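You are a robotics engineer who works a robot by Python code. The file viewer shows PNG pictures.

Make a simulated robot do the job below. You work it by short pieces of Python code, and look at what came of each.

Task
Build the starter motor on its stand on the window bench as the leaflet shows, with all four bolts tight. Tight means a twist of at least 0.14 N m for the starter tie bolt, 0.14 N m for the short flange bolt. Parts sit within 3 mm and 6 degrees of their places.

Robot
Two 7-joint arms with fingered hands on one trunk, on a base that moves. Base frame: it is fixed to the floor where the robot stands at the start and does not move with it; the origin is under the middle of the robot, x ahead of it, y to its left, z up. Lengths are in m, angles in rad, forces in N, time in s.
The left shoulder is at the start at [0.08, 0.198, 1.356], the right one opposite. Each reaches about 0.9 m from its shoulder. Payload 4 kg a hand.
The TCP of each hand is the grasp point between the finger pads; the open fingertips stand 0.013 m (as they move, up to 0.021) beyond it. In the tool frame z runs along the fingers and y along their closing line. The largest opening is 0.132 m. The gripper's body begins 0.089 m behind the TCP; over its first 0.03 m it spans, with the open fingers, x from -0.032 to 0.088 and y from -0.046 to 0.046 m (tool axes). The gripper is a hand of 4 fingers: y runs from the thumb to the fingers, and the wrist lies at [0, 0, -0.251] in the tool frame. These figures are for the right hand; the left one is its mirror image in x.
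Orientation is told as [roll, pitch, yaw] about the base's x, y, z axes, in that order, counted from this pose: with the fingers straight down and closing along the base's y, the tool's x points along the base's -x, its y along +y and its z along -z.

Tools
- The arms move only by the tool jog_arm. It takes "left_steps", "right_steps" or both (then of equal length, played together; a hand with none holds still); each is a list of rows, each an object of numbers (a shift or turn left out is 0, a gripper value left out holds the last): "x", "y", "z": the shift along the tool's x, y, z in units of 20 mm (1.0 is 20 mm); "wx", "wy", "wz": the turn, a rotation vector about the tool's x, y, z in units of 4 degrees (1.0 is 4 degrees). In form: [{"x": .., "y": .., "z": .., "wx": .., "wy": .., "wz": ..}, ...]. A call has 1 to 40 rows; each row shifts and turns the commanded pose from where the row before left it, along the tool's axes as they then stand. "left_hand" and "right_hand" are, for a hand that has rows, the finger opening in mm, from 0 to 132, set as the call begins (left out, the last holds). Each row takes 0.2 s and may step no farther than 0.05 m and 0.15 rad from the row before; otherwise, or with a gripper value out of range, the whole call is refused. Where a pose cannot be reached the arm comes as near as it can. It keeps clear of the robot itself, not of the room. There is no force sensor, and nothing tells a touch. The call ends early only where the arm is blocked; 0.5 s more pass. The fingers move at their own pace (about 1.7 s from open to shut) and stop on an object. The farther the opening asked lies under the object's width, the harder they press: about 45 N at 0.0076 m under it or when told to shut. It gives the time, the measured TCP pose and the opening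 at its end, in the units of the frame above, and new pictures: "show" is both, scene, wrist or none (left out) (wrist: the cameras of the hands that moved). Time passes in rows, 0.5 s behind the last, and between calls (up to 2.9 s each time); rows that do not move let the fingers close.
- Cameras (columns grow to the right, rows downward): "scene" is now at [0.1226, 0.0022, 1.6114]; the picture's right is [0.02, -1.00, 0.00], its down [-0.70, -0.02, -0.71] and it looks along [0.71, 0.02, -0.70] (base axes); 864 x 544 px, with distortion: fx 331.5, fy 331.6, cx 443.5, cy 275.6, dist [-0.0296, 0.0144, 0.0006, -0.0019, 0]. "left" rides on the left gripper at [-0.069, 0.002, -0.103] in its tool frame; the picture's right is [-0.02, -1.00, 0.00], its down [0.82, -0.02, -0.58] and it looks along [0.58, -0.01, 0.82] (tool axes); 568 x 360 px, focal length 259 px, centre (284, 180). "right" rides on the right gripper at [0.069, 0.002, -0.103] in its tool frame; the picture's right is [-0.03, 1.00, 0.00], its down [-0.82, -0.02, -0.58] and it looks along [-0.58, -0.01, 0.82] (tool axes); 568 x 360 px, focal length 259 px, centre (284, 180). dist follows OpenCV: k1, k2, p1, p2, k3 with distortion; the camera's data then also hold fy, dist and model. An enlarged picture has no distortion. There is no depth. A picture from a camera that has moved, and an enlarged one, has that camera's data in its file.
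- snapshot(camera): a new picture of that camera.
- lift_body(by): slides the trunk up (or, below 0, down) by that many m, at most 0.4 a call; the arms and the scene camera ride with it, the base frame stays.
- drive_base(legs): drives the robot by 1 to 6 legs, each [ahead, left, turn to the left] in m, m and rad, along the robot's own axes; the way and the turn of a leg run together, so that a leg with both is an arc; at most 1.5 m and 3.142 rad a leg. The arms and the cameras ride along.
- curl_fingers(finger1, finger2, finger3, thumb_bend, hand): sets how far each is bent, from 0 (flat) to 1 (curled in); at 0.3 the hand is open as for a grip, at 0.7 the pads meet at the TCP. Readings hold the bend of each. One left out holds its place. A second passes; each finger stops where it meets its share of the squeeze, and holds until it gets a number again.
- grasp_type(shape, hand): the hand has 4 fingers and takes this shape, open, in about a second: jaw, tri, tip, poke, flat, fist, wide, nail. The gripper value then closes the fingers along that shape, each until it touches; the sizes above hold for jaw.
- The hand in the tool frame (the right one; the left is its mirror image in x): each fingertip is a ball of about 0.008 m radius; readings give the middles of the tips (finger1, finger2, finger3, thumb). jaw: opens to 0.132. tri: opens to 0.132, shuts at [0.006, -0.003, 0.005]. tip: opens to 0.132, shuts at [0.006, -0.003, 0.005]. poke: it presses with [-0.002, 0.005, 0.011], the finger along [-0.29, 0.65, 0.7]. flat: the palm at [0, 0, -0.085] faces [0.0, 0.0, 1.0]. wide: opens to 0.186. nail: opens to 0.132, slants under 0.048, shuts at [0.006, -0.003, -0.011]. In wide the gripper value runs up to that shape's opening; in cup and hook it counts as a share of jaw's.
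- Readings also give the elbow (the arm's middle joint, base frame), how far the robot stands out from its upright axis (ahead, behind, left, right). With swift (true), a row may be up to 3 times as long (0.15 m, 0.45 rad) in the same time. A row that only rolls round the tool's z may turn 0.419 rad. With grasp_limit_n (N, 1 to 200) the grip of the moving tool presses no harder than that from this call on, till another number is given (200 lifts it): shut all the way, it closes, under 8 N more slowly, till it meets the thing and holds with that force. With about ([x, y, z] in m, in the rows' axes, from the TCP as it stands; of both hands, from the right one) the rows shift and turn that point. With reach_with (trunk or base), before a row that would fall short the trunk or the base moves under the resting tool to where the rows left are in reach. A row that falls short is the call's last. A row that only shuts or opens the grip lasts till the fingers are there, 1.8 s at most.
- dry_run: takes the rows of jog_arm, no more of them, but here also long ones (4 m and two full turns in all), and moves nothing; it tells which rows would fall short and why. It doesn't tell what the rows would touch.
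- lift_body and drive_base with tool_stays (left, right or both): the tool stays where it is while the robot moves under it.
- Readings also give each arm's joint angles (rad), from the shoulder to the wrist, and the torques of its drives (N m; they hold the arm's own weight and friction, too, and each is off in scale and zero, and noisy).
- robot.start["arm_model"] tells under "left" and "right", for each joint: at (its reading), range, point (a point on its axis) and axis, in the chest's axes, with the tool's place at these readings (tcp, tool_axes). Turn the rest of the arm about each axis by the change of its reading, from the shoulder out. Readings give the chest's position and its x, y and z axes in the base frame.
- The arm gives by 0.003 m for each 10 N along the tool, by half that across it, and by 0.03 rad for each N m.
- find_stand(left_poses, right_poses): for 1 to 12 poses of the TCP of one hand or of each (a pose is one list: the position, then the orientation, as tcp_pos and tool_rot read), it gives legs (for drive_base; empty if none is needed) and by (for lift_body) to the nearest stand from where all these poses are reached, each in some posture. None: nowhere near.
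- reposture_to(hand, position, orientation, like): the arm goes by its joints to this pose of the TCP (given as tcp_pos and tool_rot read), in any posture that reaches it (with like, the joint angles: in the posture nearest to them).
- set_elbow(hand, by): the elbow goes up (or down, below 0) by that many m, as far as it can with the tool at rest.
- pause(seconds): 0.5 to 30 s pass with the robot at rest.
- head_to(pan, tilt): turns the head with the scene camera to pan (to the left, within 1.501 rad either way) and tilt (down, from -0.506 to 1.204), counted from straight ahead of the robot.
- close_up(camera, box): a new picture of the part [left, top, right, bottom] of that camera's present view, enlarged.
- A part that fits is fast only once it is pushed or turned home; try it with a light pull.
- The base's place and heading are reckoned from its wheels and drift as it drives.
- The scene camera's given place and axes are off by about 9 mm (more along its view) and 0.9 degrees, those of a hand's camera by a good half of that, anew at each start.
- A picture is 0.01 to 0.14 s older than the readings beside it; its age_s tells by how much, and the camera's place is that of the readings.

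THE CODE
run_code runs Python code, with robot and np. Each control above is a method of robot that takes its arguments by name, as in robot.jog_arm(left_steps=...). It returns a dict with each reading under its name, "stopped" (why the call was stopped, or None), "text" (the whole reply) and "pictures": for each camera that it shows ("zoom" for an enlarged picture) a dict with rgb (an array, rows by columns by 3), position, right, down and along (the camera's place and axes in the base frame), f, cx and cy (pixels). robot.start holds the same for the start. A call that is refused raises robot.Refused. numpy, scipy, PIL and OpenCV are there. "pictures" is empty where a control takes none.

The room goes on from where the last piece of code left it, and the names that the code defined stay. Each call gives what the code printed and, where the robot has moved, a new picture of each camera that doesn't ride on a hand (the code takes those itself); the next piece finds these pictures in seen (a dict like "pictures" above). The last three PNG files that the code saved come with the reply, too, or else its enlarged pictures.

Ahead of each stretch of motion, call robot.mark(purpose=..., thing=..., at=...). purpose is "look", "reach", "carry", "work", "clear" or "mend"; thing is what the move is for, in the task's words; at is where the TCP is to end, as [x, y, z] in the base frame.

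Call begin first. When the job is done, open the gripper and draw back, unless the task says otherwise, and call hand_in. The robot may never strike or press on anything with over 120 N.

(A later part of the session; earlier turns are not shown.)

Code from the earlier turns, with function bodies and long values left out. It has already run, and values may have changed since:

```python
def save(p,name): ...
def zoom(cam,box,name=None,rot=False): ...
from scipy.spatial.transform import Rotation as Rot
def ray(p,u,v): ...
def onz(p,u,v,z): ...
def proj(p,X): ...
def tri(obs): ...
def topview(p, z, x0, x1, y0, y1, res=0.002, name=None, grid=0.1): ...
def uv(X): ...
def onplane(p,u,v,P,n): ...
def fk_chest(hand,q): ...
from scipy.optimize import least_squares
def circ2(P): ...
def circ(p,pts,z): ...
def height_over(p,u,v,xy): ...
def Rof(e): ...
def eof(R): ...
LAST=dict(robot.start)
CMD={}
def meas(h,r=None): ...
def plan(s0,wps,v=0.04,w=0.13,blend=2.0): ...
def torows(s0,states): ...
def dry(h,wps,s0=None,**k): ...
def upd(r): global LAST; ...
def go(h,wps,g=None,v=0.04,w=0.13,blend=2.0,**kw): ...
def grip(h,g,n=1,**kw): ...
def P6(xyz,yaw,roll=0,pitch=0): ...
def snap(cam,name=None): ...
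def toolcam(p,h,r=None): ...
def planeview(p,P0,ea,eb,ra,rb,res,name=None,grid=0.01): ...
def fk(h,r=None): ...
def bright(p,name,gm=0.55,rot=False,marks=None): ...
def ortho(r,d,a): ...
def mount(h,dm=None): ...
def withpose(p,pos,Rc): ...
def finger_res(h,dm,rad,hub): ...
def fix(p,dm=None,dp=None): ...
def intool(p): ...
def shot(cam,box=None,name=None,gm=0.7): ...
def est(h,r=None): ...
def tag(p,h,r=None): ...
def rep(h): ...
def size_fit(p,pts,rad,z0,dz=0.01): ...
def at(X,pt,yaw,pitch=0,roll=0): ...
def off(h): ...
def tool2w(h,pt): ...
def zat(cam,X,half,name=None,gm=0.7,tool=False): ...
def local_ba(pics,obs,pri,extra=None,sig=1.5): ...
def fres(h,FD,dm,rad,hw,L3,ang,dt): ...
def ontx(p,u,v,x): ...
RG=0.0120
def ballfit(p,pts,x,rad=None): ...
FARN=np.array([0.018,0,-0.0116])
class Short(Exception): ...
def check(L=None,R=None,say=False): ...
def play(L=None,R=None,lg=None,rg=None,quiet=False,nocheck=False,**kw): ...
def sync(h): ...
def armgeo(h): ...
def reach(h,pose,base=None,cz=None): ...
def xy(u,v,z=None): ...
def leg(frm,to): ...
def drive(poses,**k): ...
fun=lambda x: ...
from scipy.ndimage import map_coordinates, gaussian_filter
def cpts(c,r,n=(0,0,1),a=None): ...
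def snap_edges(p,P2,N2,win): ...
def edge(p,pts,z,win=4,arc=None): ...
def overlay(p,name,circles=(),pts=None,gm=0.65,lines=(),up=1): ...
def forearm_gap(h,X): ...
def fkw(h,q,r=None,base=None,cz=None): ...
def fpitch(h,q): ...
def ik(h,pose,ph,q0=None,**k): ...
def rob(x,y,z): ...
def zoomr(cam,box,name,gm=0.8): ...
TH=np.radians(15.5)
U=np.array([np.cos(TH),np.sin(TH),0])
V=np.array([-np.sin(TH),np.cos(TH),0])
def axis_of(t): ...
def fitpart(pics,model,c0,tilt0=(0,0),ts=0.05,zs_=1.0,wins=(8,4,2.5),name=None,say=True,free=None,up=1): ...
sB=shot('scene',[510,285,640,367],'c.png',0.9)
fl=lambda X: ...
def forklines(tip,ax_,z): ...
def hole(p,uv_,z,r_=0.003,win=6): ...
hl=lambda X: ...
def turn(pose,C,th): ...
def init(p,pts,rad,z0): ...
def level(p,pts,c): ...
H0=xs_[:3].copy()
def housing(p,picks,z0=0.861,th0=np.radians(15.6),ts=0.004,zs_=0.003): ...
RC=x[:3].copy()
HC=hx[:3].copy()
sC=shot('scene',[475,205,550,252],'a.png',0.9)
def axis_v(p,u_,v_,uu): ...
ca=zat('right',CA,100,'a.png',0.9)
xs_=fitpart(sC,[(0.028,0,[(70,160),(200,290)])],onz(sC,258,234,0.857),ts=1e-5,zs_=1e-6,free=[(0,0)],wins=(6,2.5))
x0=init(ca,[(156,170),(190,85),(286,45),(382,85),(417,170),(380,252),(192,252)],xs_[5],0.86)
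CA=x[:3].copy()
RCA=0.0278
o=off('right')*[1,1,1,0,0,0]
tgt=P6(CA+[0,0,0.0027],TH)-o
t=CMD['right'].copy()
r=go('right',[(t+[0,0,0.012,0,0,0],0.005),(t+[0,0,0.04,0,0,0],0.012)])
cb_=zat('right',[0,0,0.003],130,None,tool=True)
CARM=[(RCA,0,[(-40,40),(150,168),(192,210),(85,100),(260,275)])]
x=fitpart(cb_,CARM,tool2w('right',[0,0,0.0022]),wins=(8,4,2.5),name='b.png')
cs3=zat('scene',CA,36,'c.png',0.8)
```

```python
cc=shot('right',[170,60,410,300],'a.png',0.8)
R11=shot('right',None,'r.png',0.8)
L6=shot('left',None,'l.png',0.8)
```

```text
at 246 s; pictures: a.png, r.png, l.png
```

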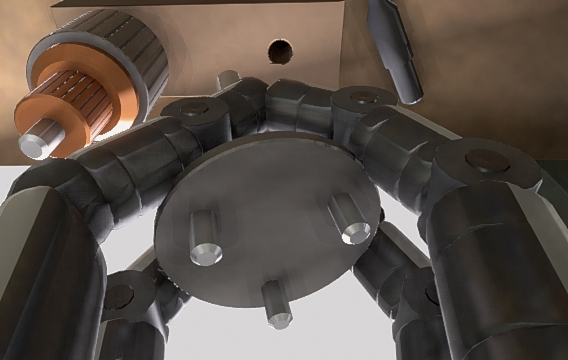

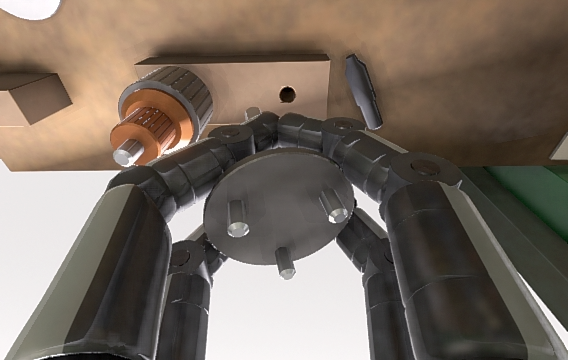

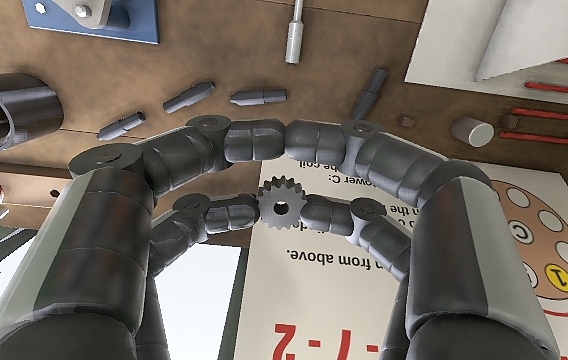

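```python
def carrier_pts(a):
    Rm=Rot.from_rotvec([a[3],a[4],0]).as_matrix(); 
    return np.array([a[:3]+Rm@[0.0184*np.cos(a[5]+k),0.0184*np.sin(a[5]+k),0.011] for k in (0,2*np.pi/3,-2*np.pi/3)]),Rm[:,2]
def fit_carrier(p,pins,rim,a0,extra=None):
    def f(a):
        P,n=carrier_pts(a); out=list(((proj(p,P)-np.array(pins))/1.0).ravel())
        for u_,v_ in rim:
            X=onplane(p,u_,v_,a[:3],n); out.append((np.linalg.norm(X-a[:3])-RCA)/0.0003)
        if extra: out+=extra(a,n)
        return np.array(out)
    s=least_squares(f,a0,x_scale=[0.001]*3+[0.01]*3); print('carrier',s.x[:3],'tilt',np.degrees(s.x[3:5]),'pin dir',np.degrees(s.x[5]),'res',np.round(s.fun,1)); return s.x
a=fit_carrier(cc,[(280,321),(357,233),(207,254)],[(156,245),(175,185),(230,147),(290,137),(345,158),(378,205),(345,272),(240,307),(185,292)],np.r_[tool2w('right',[0,0,-0.02]),0,0,TH])
n=axis_of(a[3:5]); print('in tool',Rof(est('right')[3:]).T@(a[:3]-est('right')[:3])*1000, Rof(est('right')[3:]).T@n)
print('shaft end',tri([(cc,228,77),(cs3,497,343)]))
overlay(cc,'a.png',circles=[(a[:3],RCA,n),(a[:3]-0.09*n,0.006,n)],gm=0.8)
overlay(cs3,'b.png',circles=[(a[:3],RCA,n),(a[:3]-0.09*n,0.006,n)],gm=0.8)
```

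```text
carrier [ 1.1374 -0.7628  0.9284] tilt [-12.0871  -1.4065] pin dir 12.95768646429873 res [-0.5 -1.2 -1.8 -0.1 -0.5 -0.9 -1.5  1.2  2.   1.3 -3.7 -1.4 -0.1 -0.9 -0. ]
in tool [ -1.9149  -1.7651 -28.3761] [-0.0347  0.2066 -0.9778]
shaft end (array([ 1.1398, -0.7817,  0.8282]), [0.0023, 0.0023])
at 246 s; pictures: a.png, b.png
```

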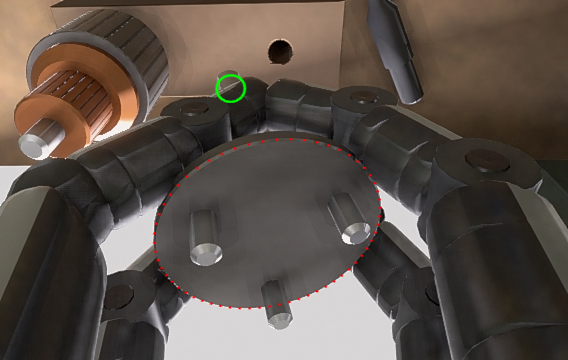

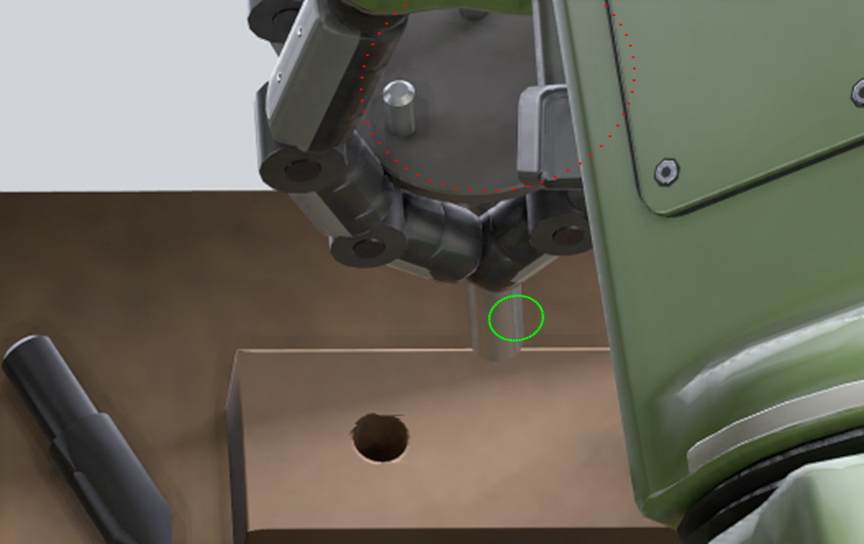

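```python
Rm=Rof(est('right')[3:]); CT=Rm.T@(a[:3]-est('right')[:3]); CN=Rm.T@n; CL=0.096
CB=CT-CL*CN
def upright(nt,yaw):
    s=least_squares(lambda e:(Rof([e[0],e[1],yaw])@nt)[:2],[0,0]); return s.x
ro,pi_=upright(CN,TH); print(np.degrees([ro,pi_]))
tipnow=tool2w('right',CB); print(tipnow)
o=off('right')*[1,1,1,0,0,0]
w=[at(tipnow+[-0.01,0.005,0.05],CB,TH,pi_/2,ro/2),at([1.0,-0.745,0.912],CB,TH,pi_,ro),at(np.r_[RC[:2],0.912],CB,TH,pi_,ro)-o,(at(np.r_[RC[:2],0.885],CB,TH,pi_,ro)-o,0.012)]
r=go('right',w,v=0.025); print(r['right_fingertips'])
cc=shot('right',[170,60,410,300],'a.png',0.8); cd=shot('right',[200,20,370,128],'b.png',0.8)
cs3=zat('scene',RC,36,'c.png',0.8)
```

```text
[11.9285 -1.9898]
[ 1.1397 -0.7829  0.8346]
right t 252.5 pos [ 0.8258 -0.7261  0.9538] rot [ 0.2073 -0.0371  0.2705] err mm [-1.4 -1.1  2.4] mrad [-1. -2.  0.] grip 0.0018
   q [-0.534, -0.555, 0.588, 2.105, 2.213, 2.646, 1.084] tq [-0.5, 2.34, 8.28, 5.6, 0.3, 0.07, 0.01] elbow [0.6372, -0.9751, 1.0634] chest z 1.3754
[[0.0177, 0.0032, 0.0013], [-0.0178, 0.0072, 0.0051], [-0.0177, -0.0032, 0.0023], [0.0177, -0.0076, 0.0044]]
at 254 s; pictures: scene, a.png, b.png, c.png
```

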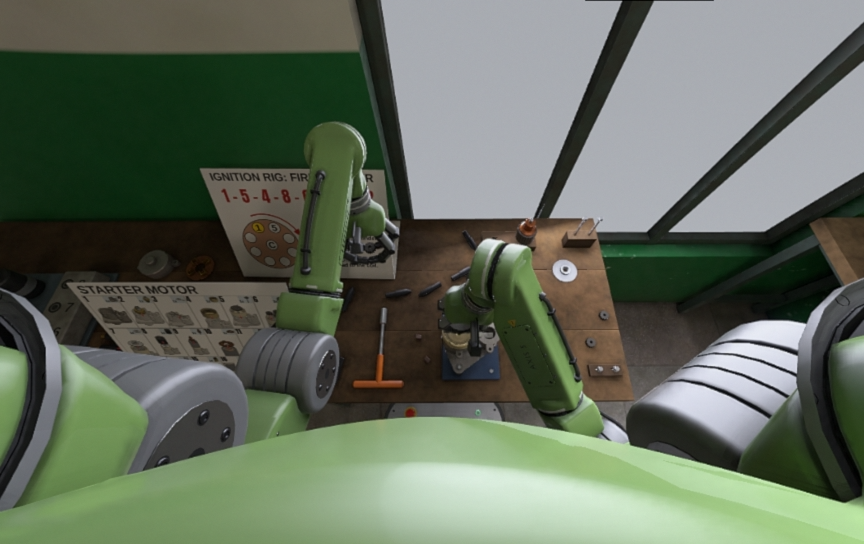

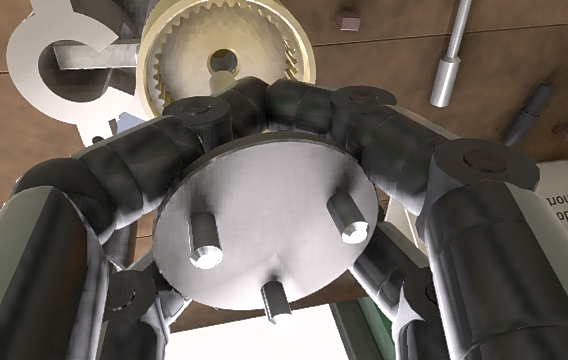

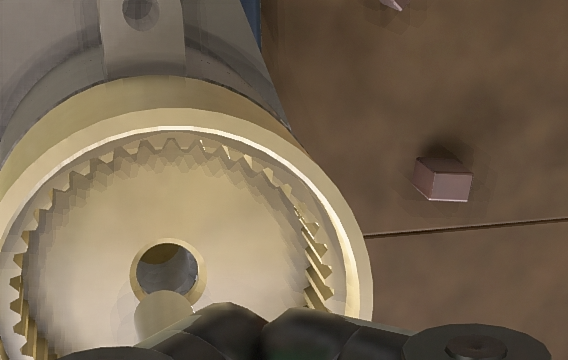

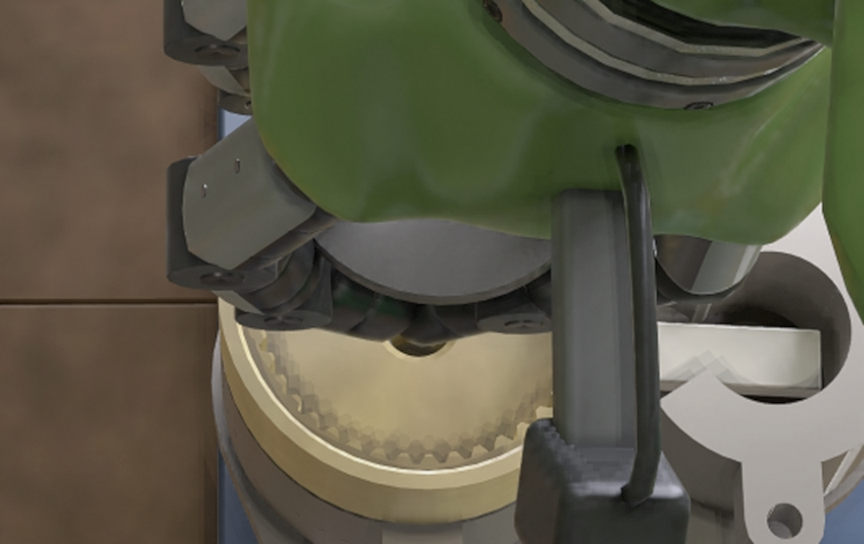

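```python
ce=shot('right',[228,75,278,107],'a.png',1.6)
a=fit_carrier(cc,[(279,321),(356,232),(207,256)],[(152,245),(172,187),(228,149),(290,140),(345,160),(377,207),(345,272),(240,309),(183,294)],np.r_[tool2w('right',CT),0,0,TH]); n=axis_of(a[3:5])
print('end by disc',a[:3]-CL*n)
xr=fitpart(cd,[(0.038,0,[(-10,75)]),(0.0353,0,[(-50,75)]),(0.0079,-0.0258,[(-110,110)])],RC,ts=1e-5,zs_=0.002,wins=(6,2.5),name='b.png')
for z in (0.884,0.888,0.892): print(z,circ(cd,[(134,320),(140,300),(165,290),(186,297),(194,312)],z))
```

```text
carrier [ 0.8289 -0.7335  0.9814] tilt [-0.8007 -0.5719] pin dir 13.143712765822126 res [ 0.   0.1 -1.9  1.1 -1.3 -0.9  0.1  2.   1.7 -0.4 -3.9 -0.7  0.8 -0.7 -0. ]
end by disc [ 0.8299 -0.7348  0.8855]
fit [ 0.8289 -0.7333  0.8907] tilt deg [-0. -0.] free [] inliers 65/97 rms 0.43
0.884 (array([ 0.8302, -0.7356]), np.float64(0.006031714748518758), np.float64(9.409306269860513e-05))
0.888 (array([ 0.8286, -0.7363]), np.float64(0.005884160513217322), np.float64(9.17912579035473e-05))
0.892 (array([ 0.827 , -0.7369]), np.float64(0.00573660627756386), np.float64(8.948945311010346e-05))
at 256 s; pictures: a.png, b.png
```

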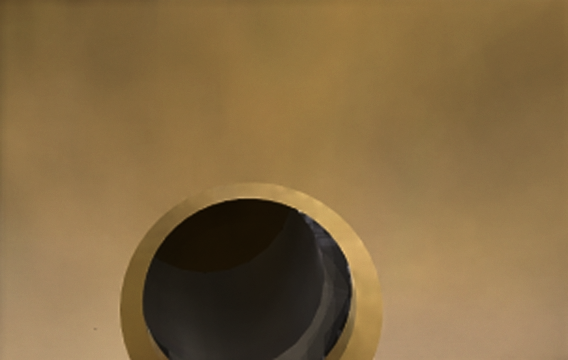

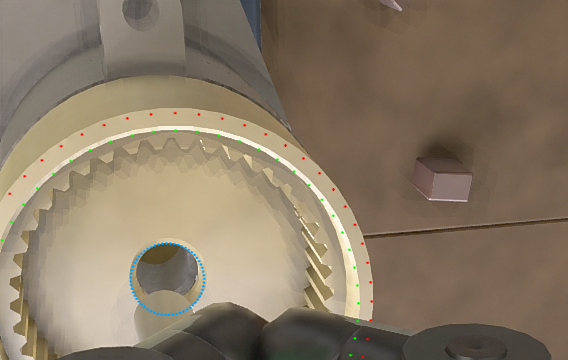

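```python
xh=fitpart(ce,[(0.0079,0,[(-110,110)]),(0.0064,-0.0014,[(-100,100)])],onz(ce,251,308,0.865),ts=1e-5,zs_=0.002,free=[(0,0),(1,0),(1,1)],wins=(8,3))
print(onz(cd,168,274,0.865),onz(cd,168,274,0.863))
tip=np.array([0.8296,-0.7358,0.8855]); CB=Rof(est('right')[3:]).T@(tip-est('right')[:3])
nn=a[:3]-tip; nn/=np.linalg.norm(nn); CN=Rof(est('right')[3:]).T@nn; ro,pi_=upright(CN,TH); print(np.degrees([ro,pi_]))
o=off('right')
r=go('right',[at(np.r_[xh[:2],0.876],CB,TH,pi_,ro)-o,(at(np.r_[xh[:2],0.8675],CB,TH,pi_,ro)-o,0.004)],v=0.005)
ce=zat('right',np.r_[xh[:2],0.866],40,'a.png',1.3); print(tool2w('right',CB))
```

```text
fit [ 0.8281 -0.7333  0.865 ] tilt deg [0. 0.] free [ 8.33  6.81 -1.55] inliers 124/133 rms 0.21
[ 0.8276 -0.7334  0.865 ] [ 0.8283 -0.7331  0.863 ]
[13.3046 -2.1127]
right t 260.0 pos [ 0.8258 -0.7252  0.934 ] rot [ 0.2281 -0.0338  0.268 ] err mm [-0.4 -1.   0.3] mrad [-5.  1. -3.] grip 0.0017
   q [-0.515, -0.513, 0.463, 2.136, 2.342, 2.512, 1.176] tq [-0.76, 2.26, 7.73, 5.55, 0.23, 0.16, 0.06] elbow [0.6329, -0.9853, 1.0588] chest z 1.3754
[ 0.829  -0.7336  0.8655]
at 260 s; pictures: scene, a.png
```

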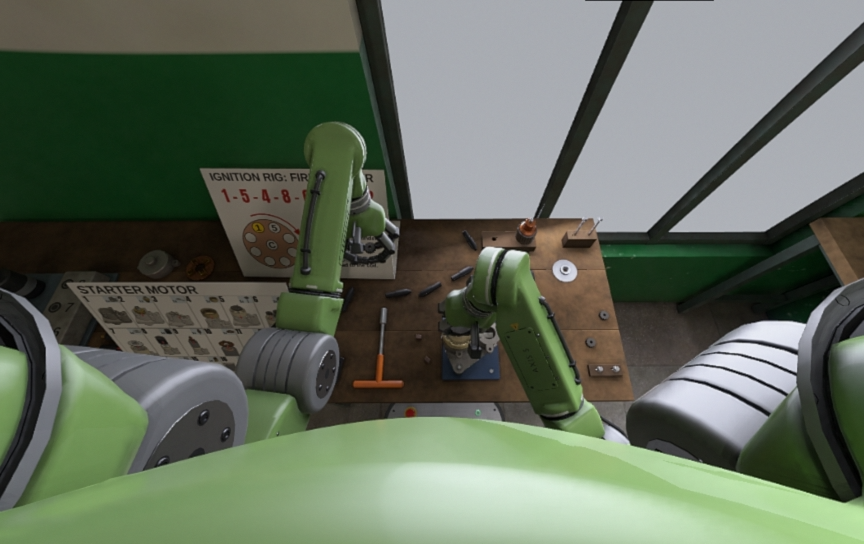

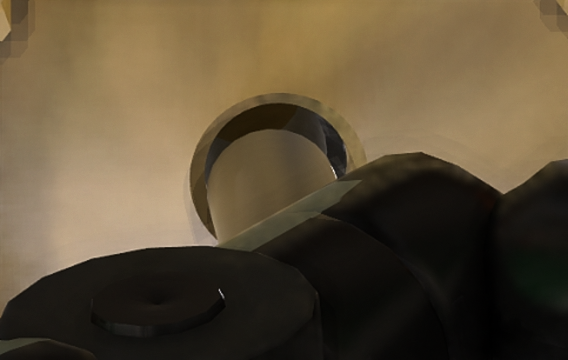

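```python
t=CMD['right']+np.r_[-0.0006*U[:2]+0.0004*V[:2],0,0,0,0]
r=go('right',[(t+[0,0,-0.002,0,0,0],0.002),(t+[0,0,-0.016,0,0,0],0.004)]); print(r['right_fingertips'])
cc=shot('right',[170,60,410,300],'a.png',0.8); ce=shot('right',[200,20,370,128],'b.png',0.8)
```

```text
right t 264.3 pos [ 0.8252 -0.7252  0.9183] rot [ 0.2287 -0.0346  0.2687] err mm [-0.4 -1.2  0.7] mrad [-4. -0. -2.] grip 0.0012
   q [-0.517, -0.497, 0.4, 2.138, 2.409, 2.419, 1.237] tq [-0.86, 1.41, 7.21, 5.73, 0.26, 0.12, 0.07] elbow [0.6284, -0.9866, 1.0562] chest z 1.3754
[[0.0179, 0.0025, 0.0024], [-0.0178, 0.0072, 0.0051], [-0.0177, -0.0032, 0.0023], [0.0178, -0.0068, 0.0049]]
at 265 s; pictures: scene, a.png, b.png
```

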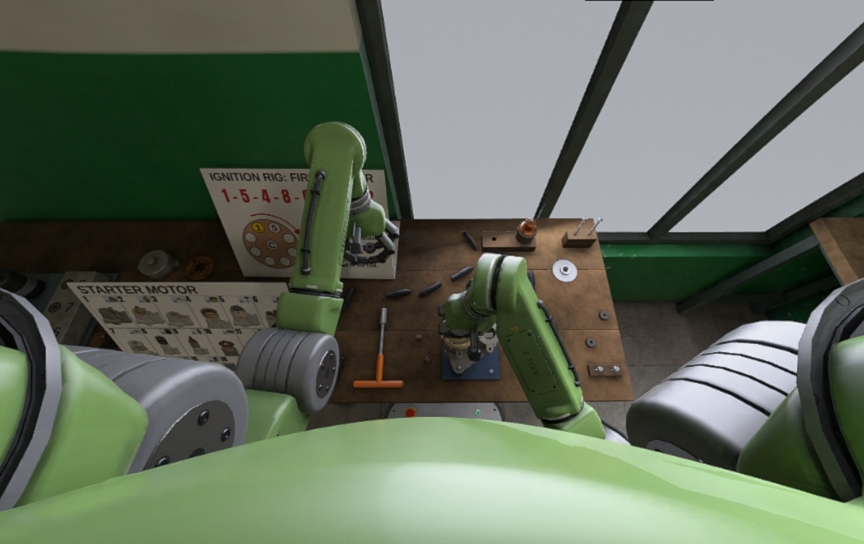

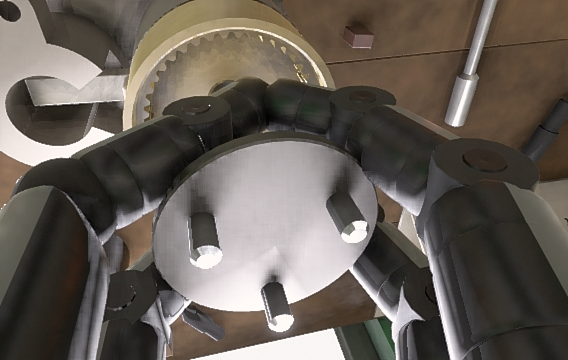

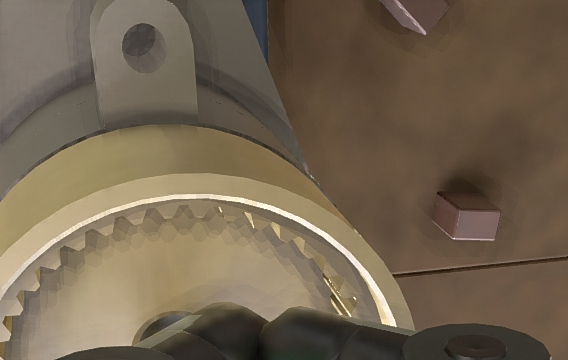

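```python
Dc=tool2w('right',CB)+np.array([0,0,0.096]); print(Dc)
o=off('right')*[1,1,1,0,0,0]
tgt=P6([Dc[0],Dc[1],0.9085],TH)-o
st=np.vstack([[CMD['right']]*2,plan(CMD['right'],[tgt],v=0.004,w=0.06,blend=1.5)])
robot.mark(purpose='carry',thing='planet carrier',at=list(tgt[:3]))
r=play(R=st,rg=16); print(r['right_fingertips'])
cc=shot('right',[170,60,410,300],'a.png',0.8)
```

```text
[ 0.8284 -0.7335  0.9458]
right t 268.1 pos [ 0.8274 -0.7345  0.9079] rot [-0.001  -0.0002  0.2717] err mm [-1.4 -2.2  0.1] mrad [-1. -0.  1.] grip 0.0082
   q [-0.66, -0.496, 0.579, 1.922, 2.007, 2.681, 1.098] tq [-0.58, 2.85, 8.21, 5.15, 0.1, -0.03, 0.07] elbow [0.6537, -0.9672, 1.0635] chest z 1.3754
[[0.0182, 0.0097, 0.0049], [-0.0189, 0.009, 0.0038], [-0.0179, -0.0106, 0.0042], [0.0181, -0.0119, 0.0053]]
at 268 s; pictures: scene, a.png
```

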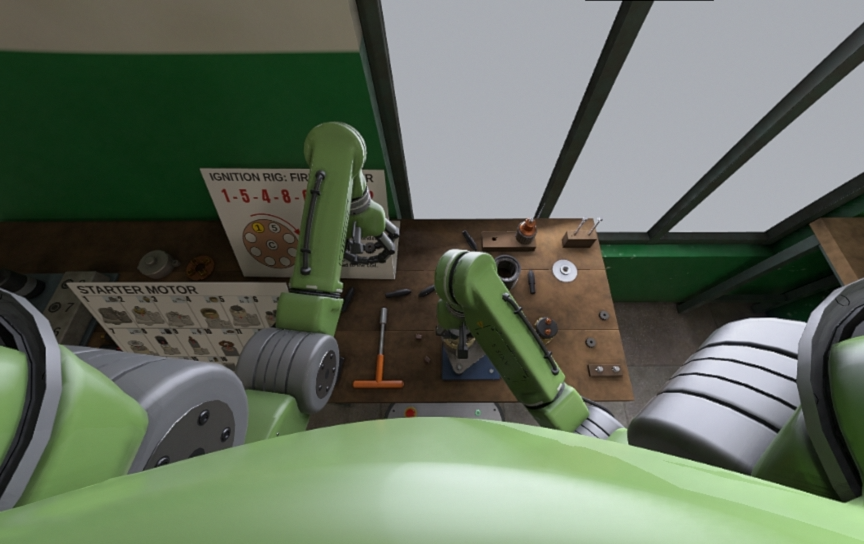

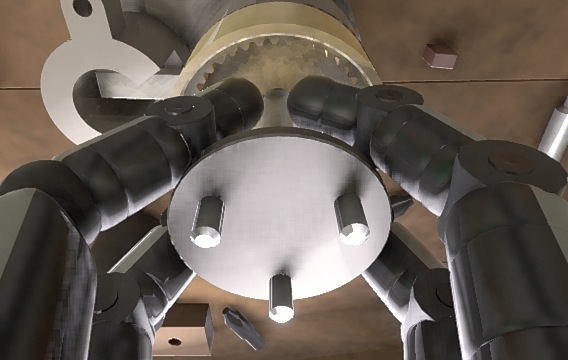

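```python
robot.mark(purpose='clear',thing='planet carrier',at=list(tgt[:3]+[0,0,0.03]))
t=CMD['right']+[0.0008,0.001,0,0,0,0]
r=play(R=np.array([t]*8),rg=66); print(r['right_fingertips'])
cc=shot('right',[150,20,430,240],'a.png',0.8)
```

```text
right t 270.5 pos [ 0.8289 -0.7326  0.9089] rot [ 0.0001 -0.0012  0.2715] err mm [-0.7 -1.3  1.1] mrad [ 0. -1.  1.] grip 0.0665
   q [-0.66, -0.492, 0.585, 1.916, 2.005, 2.684, 1.096] tq [-0.66, 2.93, 7.96, 4.93, 0.06, 0.06, 0.02] elbow [0.654, -0.9639, 1.0669] chest z 1.3754
[[0.0179, 0.0406, 0.0049], [-0.0179, 0.041, 0.0053], [-0.0181, -0.0408, 0.0053], [0.0179, -0.0404, 0.005]]
at 271 s; pictures: scene, a.png
```

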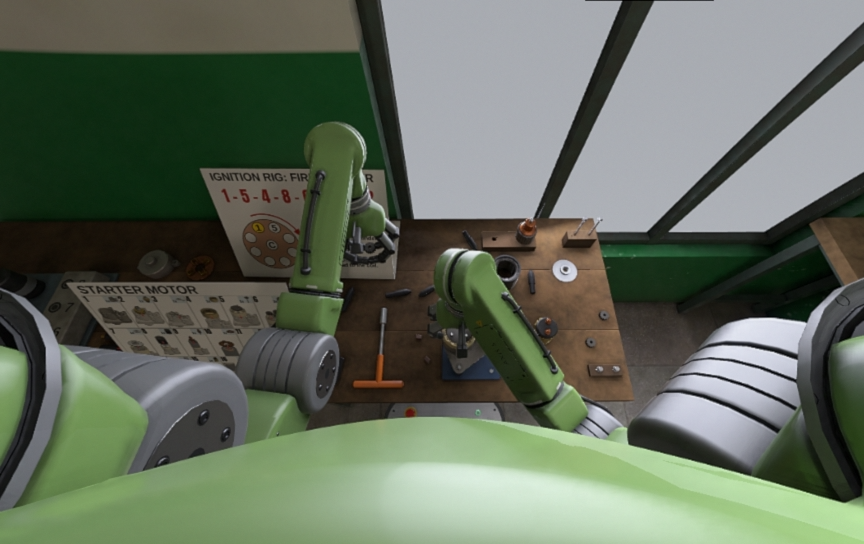

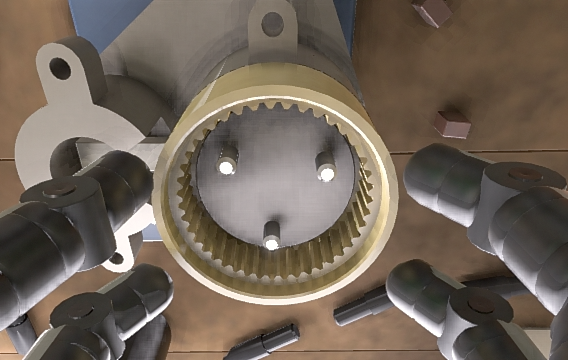

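```python
cf=shot('right',[205,55,365,200],None)
hx=housing(cc,{'tn':(272,24),'sn':(60,68)})
xr=fitpart(cf,[(0.038,0,[(-60,60),(110,250)]),(0.0353,0,None)],RC,ts=1e-5,wins=(8,4,2.5))
xc=fitpart(cf,[(RCA,0,[(70,290)])],xr[:3]-[0,0,0.022],ts=1e-5,wins=(8,4,2.5))
print('ring',(uv(xr[:3])-uv(hx[:3]))*1000,'carrier',(uv(xc[:3])-uv(xr[:3]))*1000)
overlay(cf,'a.png',circles=[(xr[:3],0.038),(xc[:3],RCA)],gm=1.0)
cg=shot('right',[245,95,335,170],'b.png',1.3)
```

```text
housing [ 0.8282 -0.7336  0.8601] 15.43 res [-0.  -0.3  0.   0.4 -0.7 -0.3]
fit [ 0.8294 -0.7333  0.8893] tilt deg [-0.  0.] free [] inliers 92/140 rms 0.51
fit [ 0.8284 -0.7337  0.8677] tilt deg [-0.  0.] free [] inliers 69/73 rms 0.20
ring [ 1.2823 -0.0336 29.2194] carrier [ -1.1263  -0.0995 -21.5956]
at 274 s; pictures: a.png, b.png
```

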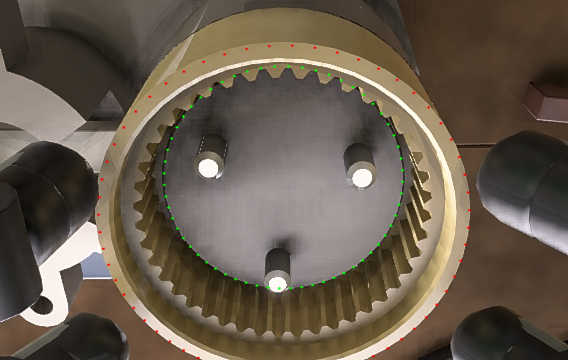

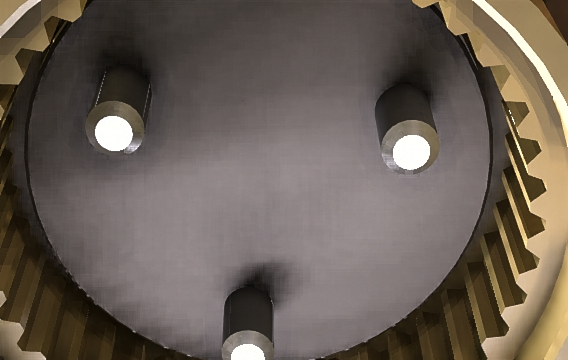

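```python
HC=hx[:3].copy(); RC=np.r_[xc[:2],0.890]
dS=HC[:2]-H0[:2]; print('scene offset',dS)
GB=onz(sB,522,289,0.77); GA=onz(sB,610,116,0.77); print(uv(GB),uv(GA))
FARNR=np.array([-0.018,0,-0.0107]); pg=np.radians(9)
robot.mark(purpose='reach',thing='planet gear',at=list(at(GB,FARNR,TH,pg)[:3]))
r=go('right',[(CMD['right']+[0,0,0.025,0,0,0],0.015),at(GB+[0,0.03,0.16],FARNR,TH,pg*0.7),at(GB+[0,0,0.11],FARNR,TH,pg)],v=0.04,grasp_limit_n=200)
sp=zat('scene',RC,22,'a.png',0.9)
```

```text
scene offset [ 0.0024 -0.0018]
[ 0.5987 -1.2664  0.77  ] [ 0.67   -1.3153  0.77  ]
right hand would fall short: row 8, 9, 10, 11, 12, 13 (row 8: the arm would meet the robot's body; short by 0.026 m and 0.017 rad; another posture of the arm reaches the last pose; with reach_with the robot looks for a place from which the rows are in reach)
right fingertips at the last pose, as now bent (base frame): [[0.868, -1.032, 0.871], [0.902, -1.022, 0.865], [0.924, -1.101, 0.865], [0.89, -1.111, 0.871]]
Traceback (most recent call last):
  File "code114", line 7, in <module>
    r=go('right',[(CMD['right']+[0,0,0.025,0,0,0],0.015),at(GB+[0,0.03,0.16],FARNR,TH,pg*0.7),at(GB+[0,0,0.11],FARNR,TH,pg)],v=0.04,grasp_limit_n=200)
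  File "code16", line 77, in go
    return play(L=st,lg=g,**kw) if h=='left' else play(R=st,rg=g,**kw)
                                                  ~~~~^^^^^^^^^^^^^^^^
  File "code50", line 21, in play
    if not check(sts.get('left'),sts.get('right')): raise Short('not moved')
                                                    ^^^^^^^^^^^^^^^^^^^^^^^^
Short: not moved
at 274 s; pictures: scene
```

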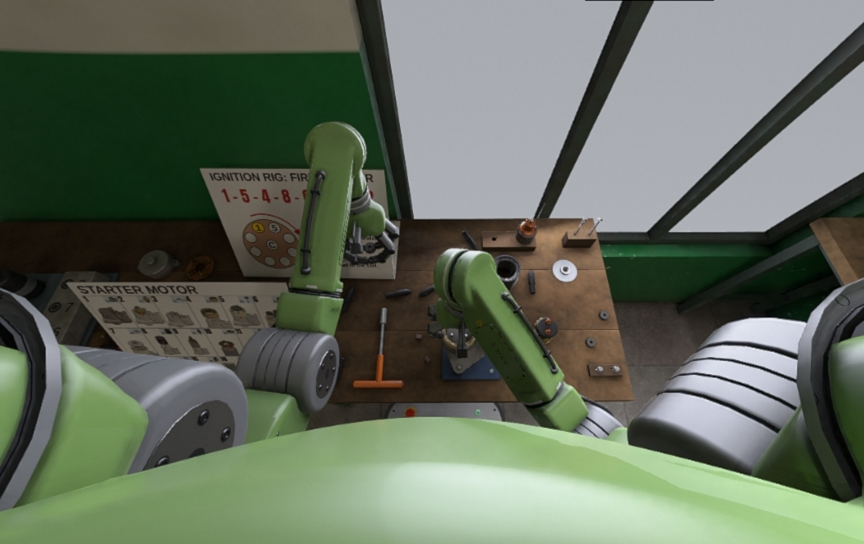

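```python
r=go('right',[(CMD['right']+[0,0,0.02,0,0,0],0.012),CMD['right']+np.r_[0.02*U[:2]-0.03*V[:2],0.04,0,0,0]],v=0.03,quiet=True,grasp_limit_n=200)
b=np.array(LAST['robot x, y, heading']); r=drive([np.r_[b[:2]-0.08*U[:2],TH]])
r=upd(robot.grasp_type(shape='nail',hand='right'))
r=go('right',[at(GB+0.10*V+[0,0,0.17],FARNR,TH,pg*0.7),at(GB+[0,0,0.10],FARNR,TH,pg),(at(GB+[0,0,0.045],FARNR,TH,pg),0.02)],v=0.04,g=44); print(r['right_fingertips'])
sp=zat('scene',RC,22,'a.png',0.9)
gb=zat('right',GB,60,'b.png',0.8); R12=shot('right',None,'r.png',0.8)
```

```text
[[-0.07999991954372142, 0.00013895863763519175, -0.003473965940878898]] -> [0.4622, -0.795, 0.267] [ 0.2329 -0.8896] None
!! ["right hand out of reach, approached as far as the arm can: row 6 (row 6: the arm would meet the robot's body; short by 0.017 m and 0.017 rad)"]
right t 282.7 pos [ 0.8561 -0.9286  0.9352] rot [0.0057 0.0902 0.2697] err mm [-40.6 136.9 127.9] mrad [  6. -67.  -1.] grip 0.0524
   q [0.124, -0.703, 1.103, 1.545, 1.929, 2.765, 0.237] tq [-1.48, 2.76, 9.65, 5.09, -0.04, 0.0, 0.06] elbow [0.5817, -0.9648, 1.1059] chest z 1.3767
Traceback (most recent call last):
  File "code115", line 5, in <module>
    r=go('right',[at(GB+0.10*V+[0,0,0.17],FARNR,TH,pg*0.7),at(GB+[0,0,0.10],FARNR,TH,pg),(at(GB+[0,0,0.045],FARNR,TH,pg),0.02)],v=0.04,g=44); print(r['right_fingertips'])
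  File "code16", line 77, in go
    return play(L=st,lg=g,**kw) if h=='left' else play(R=st,rg=g,**kw)
                                                  ~~~~^^^^^^^^^^^^^^^^
  File "code50", line 35, in play
    raise Short('call ended early')
Short: call ended early
at 283 s; pictures: scene
```

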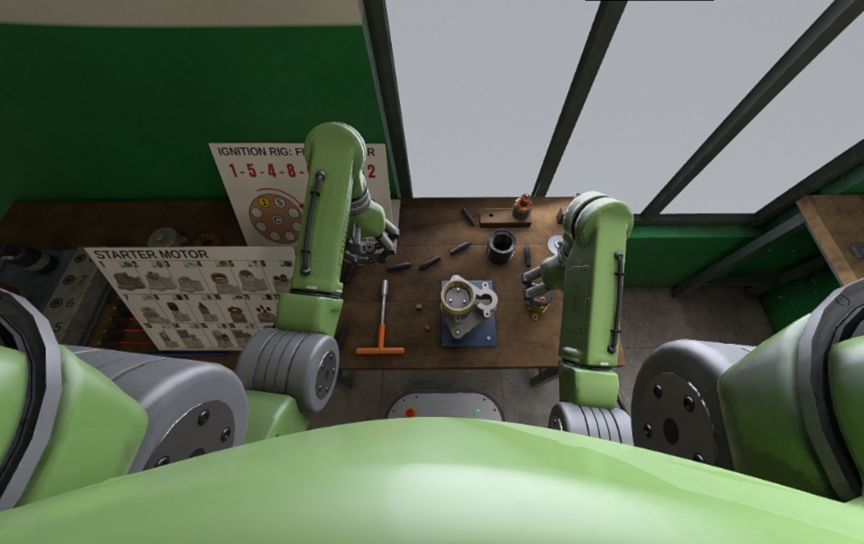

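```python
robot.mark(purpose='reach',thing='planet gear',at=list(at(GA,FARNR,TH,pg)[:3]))
r=go('right',[at(xy(0.665,-1.19,0.925),FARNR,TH,pg*0.8),at(GA+[0,0,0.10],FARNR,TH,pg),(at(GA+[0,0,0.045],FARNR,TH,pg),0.02)],v=0.035,g=44); print(r['right_fingertips'])
sp=zat('scene',RC,22,'a.png',0.9)
gb=zat('right',GA,60,'b.png',0.8); R12=shot('right',None,'r.png',0.8)
```

```text
right t 286.7 pos [ 0.977  -1.0926  0.8084] rot [-0.0015  0.1545  0.2647] err mm [-1.4  1.   1.2] mrad [-2. -3. -6.] grip 0.043
   q [0.539, 0.052, 0.518, 1.025, 2.32, 2.14, 0.288] tq [-0.98, 9.86, 10.72, 5.08, -0.07, 0.09, 0.01] elbow [0.7185, -1.0024, 1.0897] chest z 1.3758
[[0.0176, 0.0303, -0.0105], [-0.0176, 0.0284, -0.0111], [-0.018, -0.0298, -0.0105], [0.0179, -0.0294, -0.0104]]
at 288 s; pictures: scene, a.png, b.png, r.png
```

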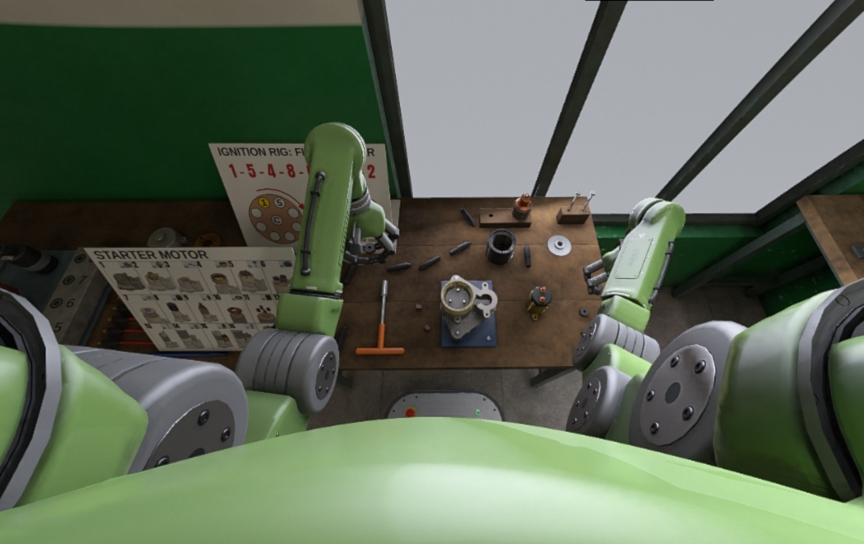

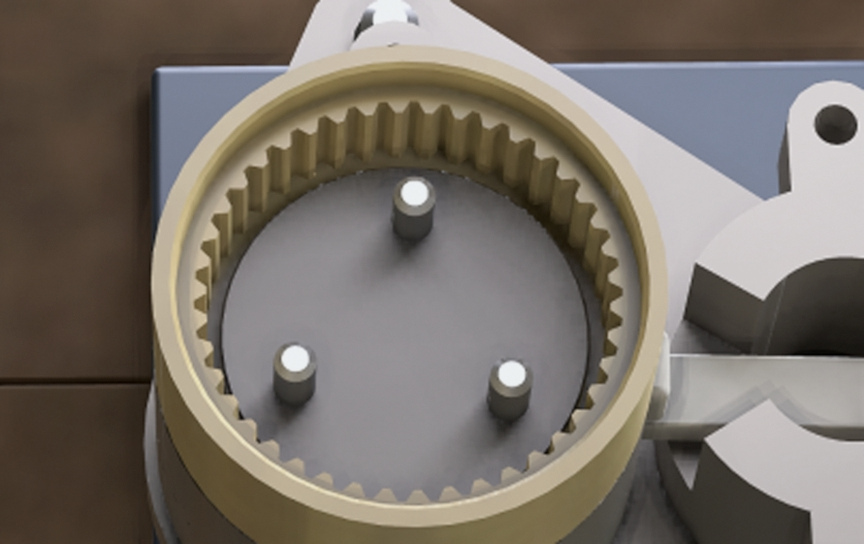

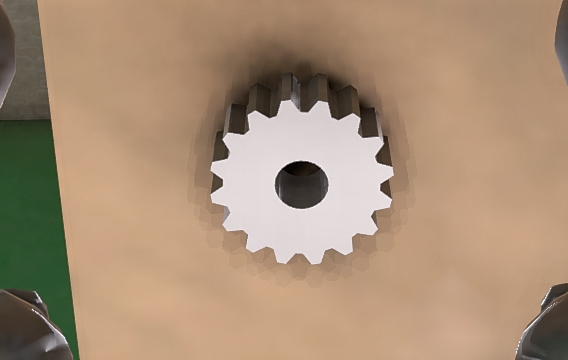

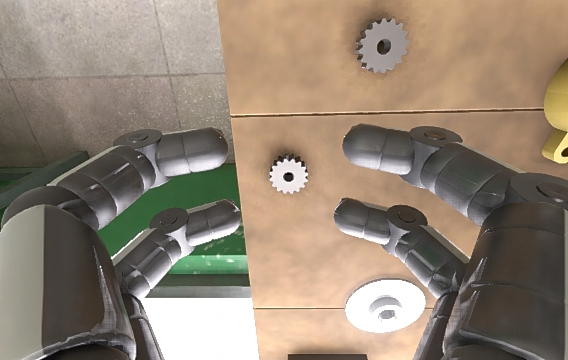

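```python
xr=fitpart(sp,[(0.038,0,None)],init(sp,[(152,280),(230,112),(410,45),(590,112),(668,280),(590,460),(410,527),(230,458)],0.038,0.89)*[1,1,0]+[0,0,0.89] if False else np.r_[circ(sp,[(152,280),(230,112),(410,45),(590,112),(668,280),(590,460),(410,527),(230,458)],0.89)[0],0.89],ts=1e-5,zs_=1e-6,free=[(0,0)],wins=(5,2.5))
xc=fitpart(sp,[(RCA,0,[(60,300)])],np.r_[xr[:2],0.868],ts=1e-5,zs_=1e-6,free=[(0,0)],wins=(8,2.5))
PINS=[]
for q in [(414,192),(295,357),(511,373)]:
    h_=hole(sp,q,0.879,0.002,3); PINS.append(h_[:3]-np.r_[xr[:2],0]); print(np.round(uv(PINS[-1])*1000,1),h_[5])
print('pins centre',uv(np.mean(PINS,0))*1000,'disc',(uv(xc[:3])-uv(xr[:3]))*1000)
RS=xr[:3].copy(); RC=np.r_[RS[:2]+dS,0.89]
z18=zat('left',FARN,90,'b.png',tool=True,gm=0.7)
```

```text
fit [ 0.8262 -0.7308  0.89  ] tilt deg [-0.  0.] free [38.14] inliers 117/120 rms 0.44
fit [ 0.8255 -0.7311  0.868 ] tilt deg [-0.  0.] free [27.69] inliers 63/79 rms 0.38
[ 18.4  -1.6 879. ] 0.002038587698766827
[ -8.2  16.8 879. ] 0.002041314545508898
[-10.7 -15.5 879. ] 0.0020306352223190653
pins centre [ -0.1502  -0.0795 879.    ] disc [ -0.7674  -0.1103 -22.    ]
at 290 s; pictures: b.png
```

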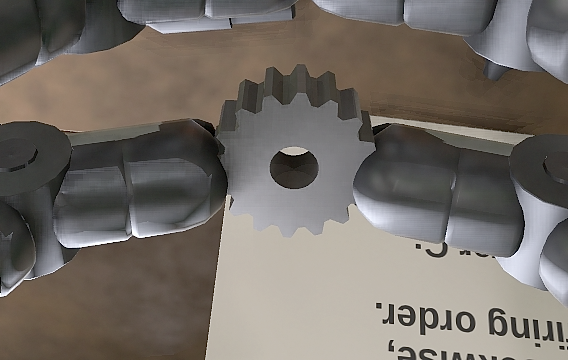

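```python
z19=zat('left',FARN+[0.0,0,0.002],48,'a.png',tool=True,gm=0.8)
gs=zat('scene',GB,12,'b.png',0.9)
def gearfit(p,c0,n=(0,0,1),ph0=0.0,rt=0.012,zs_=1.0,arcs=None,say=True,name=None):
    """fits the tooth tips of a planet's top face; returns centre, tooth phase"""
    n=np.array(n,float); x=np.r_[c0,ph0]
    im=gaussian_filter(np.asarray(p['rgb']).astype(float).mean(2),0.8)
    def outline(x):
        a=[];r_=[];
        for k in range(16):
            for da,rr in ((-0.16,0.0106),(-0.11,0.0113),(-0.035,rt),(0,rt),(0.035,rt),(0.11,0.0113),(0.16,0.0106)): a.append(x[3]+k*np.pi/8+da); r_.append(rr)
        return np.array([cpts(x[:3],rr,n,np.array([aa]))[0] for aa,rr in zip(a,r_)])
    return outline(x)
```

```text
at 293 s; pictures: a.png, b.png
```

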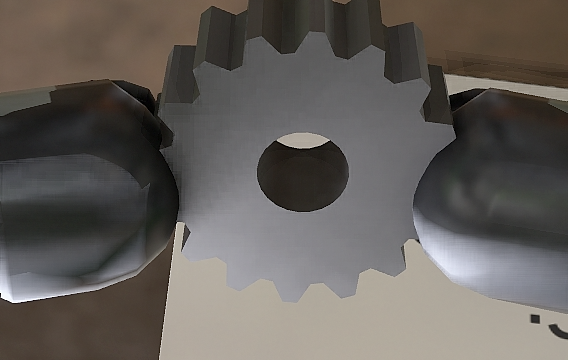

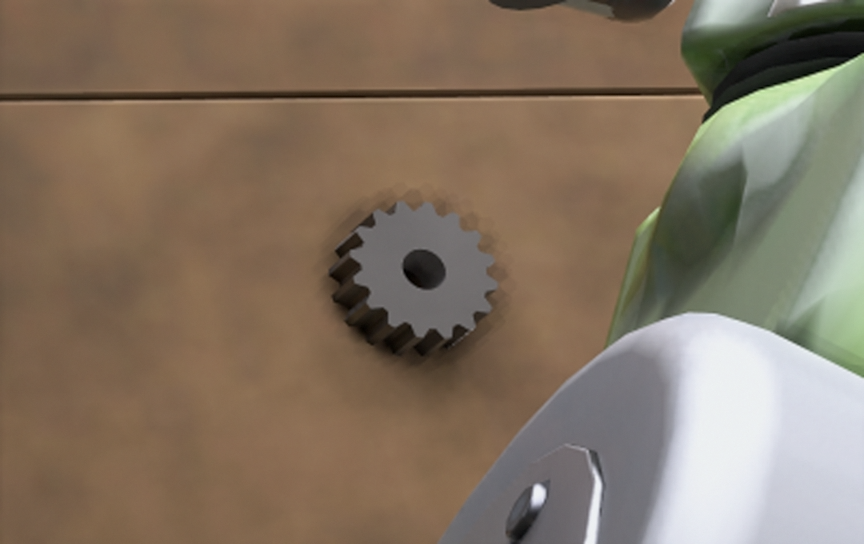

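```python
print('scene size',circ(gs,[(402,202),(428,202),(455,213),(477,233),(493,257),(498,284),(492,309),(475,328),(451,337),(422,336),(396,326),(372,306),(356,283),(350,255),(356,230),(376,210)],0.77), hole(gs,(424,269),0.77,0.0035,4)[5])
GA_t=[(287,100),(320,101),(350,115),(376,139),(392,170),(391,202),(375,231),(348,254),(317,264),(284,264),(252,252),(228,229),(213,198),(213,167),(228,136),(255,112)]
GAx,e=size_fit(gb,GA_t,RG,0.77); print('gear A',GAx,e,hole(gb,(301,185),GAx[2],0.0035,4)[5])
def gear_pnp(p,tips,c0,ts=0.03,say=True):
    ks=np.array(list(tips)); Q=np.array([tips[k] for k in ks],float)
    def pts(a):
        n=axis_of(a[3:5]); return cpts(a[:3],RG,n,a[5]-ks*np.pi/8)
    d=onz(p,*Q[0],c0[2])-c0; a0=np.r_[c0,0,0,np.arctan2(d[1],d[0])+ks[0]*np.pi/8]
    s=least_squares(lambda a:np.r_[(proj(p,pts(a))-Q).ravel(),a[3:5]/ts],a0,x_scale=[0.001]*3+[0.01]*3)
    if say: print('gear',np.round(s.x[:3],5),'tilt',np.round(np.degrees(s.x[3:5]),2),'phase',round(np.degrees(s.x[5])%22.5,1),'rms',round(np.sqrt(np.mean(s.fun[:-2]**2)),2))
    return s.x
TL={0:(317,32),1:(373,48),2:(419,80),3:(452,128),6:(400,273),7:(348,296),8:(292,302),9:(237,289),10:(194,260),14:(204,64),15:(256,38)}
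a=gear_pnp(z19,TL,tool2w('left',FARN))
x=fitpart(z19,[(0.0035,0,None),(0.0035,-0.0098,[(150,210)])],a[:3],a[3:5],ts=0.02,zs_=0.0005,wins=(8,3),name='a.png')
Rm=Rof(est('left')[3:]); print('in tool',Rm.T@(a[:3]-est('left')[:3])*1000,Rm.T@(x[:3]-est('left')[:3])*1000,est('left'))
```

```text
scene size (array([ 0.9156, -1.0593]), np.float64(0.012183947056627441), np.float64(0.0001713701636929503)) 0.003523271959655795
gear A [ 0.9978 -1.086   0.7698] 0.0001483608180782236 0.0035027142027153468
gear [ 0.8446 -0.5365  0.9928] tilt [ 2.02 -5.56] phase 17.3 rms 1.31
fit [ 0.8444 -0.5366  0.9931] tilt deg [ 1.91 -5.32] free [] inliers 88/125 rms 0.37
in tool [18.717  -1.5414 -7.9218] [18.4837 -1.5051 -8.2731] [ 0.8266 -0.5448  0.9879 -0.0017 -0.1583 -2.7842]
at 293 s; pictures: a.png
```

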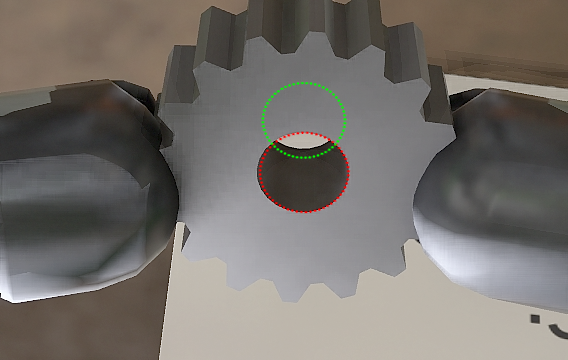

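```python
def prof(ph,pr):
    rr,wt,wr=pr; A=[];B=[]
    for k in range(16):
        a=ph+k*np.pi/8; P=[(rr,a-wr),(RG,a-wt),(RG,a+wt),(rr,a+wr),(rr,a+np.pi/8-wr)]
        P=[np.array([r_*np.cos(t),r_*np.sin(t)]) for r_,t in P]
        for i,fs in ((0,(0.3,0.7)),(1,(0.5,)),(2,(0.3,0.7))):
            for f_ in fs: A.append(P[i]+f_*(P[i+1]-P[i])); B.append(P[i+1]-P[i])
    return np.array(A),np.array(B)
GPROF=[0.0102,0.045,0.16]; GH=0.0098
def gear_edges(p,x0,ts=0.05,zs_=1.0,mask=None,freeprof=False,wins=(5,2.5),name=None,say=True,tilt0=None):
    x=np.r_[x0[:6],GPROF]; t0=np.array(x0[3:5] if tilt0 is None else tilt0); z0=x0[2]
    d=np.asarray(p['position'])-x[:3]; a0=np.arctan2(d[1],d[0])
    at_=np.radians(np.arange(0,360,10.)); ab=a0+np.radians(np.arange(145,216,7.))
    def pts(x,eps=0.0):
        Rm=Rot.from_rotvec([x[3],x[4],0]).as_matrix(); A,B=prof(x[5],x[6:9] if freeprof else GPROF); A=A+eps*B
        H1=0.0035*np.c_[np.cos(at_+eps),np.sin(at_+eps),0*at_]; H2=np.c_[0.0035*np.cos(ab+eps),0.0035*np.sin(ab+eps),-GH+0*ab]
        return proj(p,x[:3]+np.r_[np.c_[A,np.zeros(len(A))],H1,H2]@Rm.T)
    for w_ in wins:
        P2=pts(x); T2=pts(x,0.01)-P2; N2=np.c_[T2[:,1],-T2[:,0]]; N2/=np.linalg.norm(N2,axis=1)[:,None]
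        E,k=snap_edges(p,P2,N2,w_)
        if mask is not None: m_=np.array([mask(*q) for q in E]); E,k=E[m_],k[m_]
        f=lambda x:((pts(x)[k]-E)*N2[k]).sum(1)
        g=lambda x:(lambda e:np.r_[np.sign(e)*np.sqrt(np.log1p((e/0.8)**2))*0.8,(x[3:5]-t0)/ts*2,(x[2]-z0)/zs_*2,(x[6:9]-GPROF)*[100,1,1]])(f(x))
        x=least_squares(g,x,x_scale=[0.001]*3+[0.01]*3+[0.001,0.01,0.01]).x
    e=f(x)
    if say: print('gear',np.round(x[:3],5),'tilt',np.round(np.degrees(x[3:5]),2),'phase',round(np.degrees(x[5])%22.5,1),'inl %d/%d rms %.2f'%((abs(e)<1.2).sum(),len(e),np.sqrt(np.mean(e[abs(e)<1.2]**2))))
    if name: overlay(p,name,pts=pts(x),gm=0.8)
    return x
aA=gear_pnp(gb,dict(enumerate(GA_t)),GAx,ts=1e-4)
xA=gear_edges(gb,aA,ts=0.05,freeprof=True,name='b.png'); print(xA[6:]); GPROF=list(xA[6:9])
a=gear_pnp(z19,TL,tool2w('left',FARN),ts=1e-4); a[3:5]=[0.007,-0.025]
xg=gear_edges(z19,a,mask=lambda u,v: (185<u<405) or v<110 or v>250,wins=(7,4,2.5),name='a.png')
Rm=Rof(est('left')[3:]); print('in tool',Rm.T@(xg[:3]-est('left')[:3])*1000)
```

```text
gear [ 0.9978 -1.086   0.7693] tilt [ 0. -0.] phase 1.9 rms 1.76
gear [ 0.9967 -1.0863  0.7717] tilt [0.15 0.51] phase 1.2 inl 126/127 rms 0.19
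[0.0102 0.0518 0.1503]
gear [ 0.8425 -0.5373  0.9963] tilt [ 0. -0.] phase 17.4 rms 3.36
gear [ 0.8422 -0.5375  0.9969] tilt [ 0.63 -1.46] phase 16.7 inl 97/99 rms 0.22
in tool [ 15.5493  -1.3669 -11.6031]
at 293 s; pictures: b.png, a.png
```

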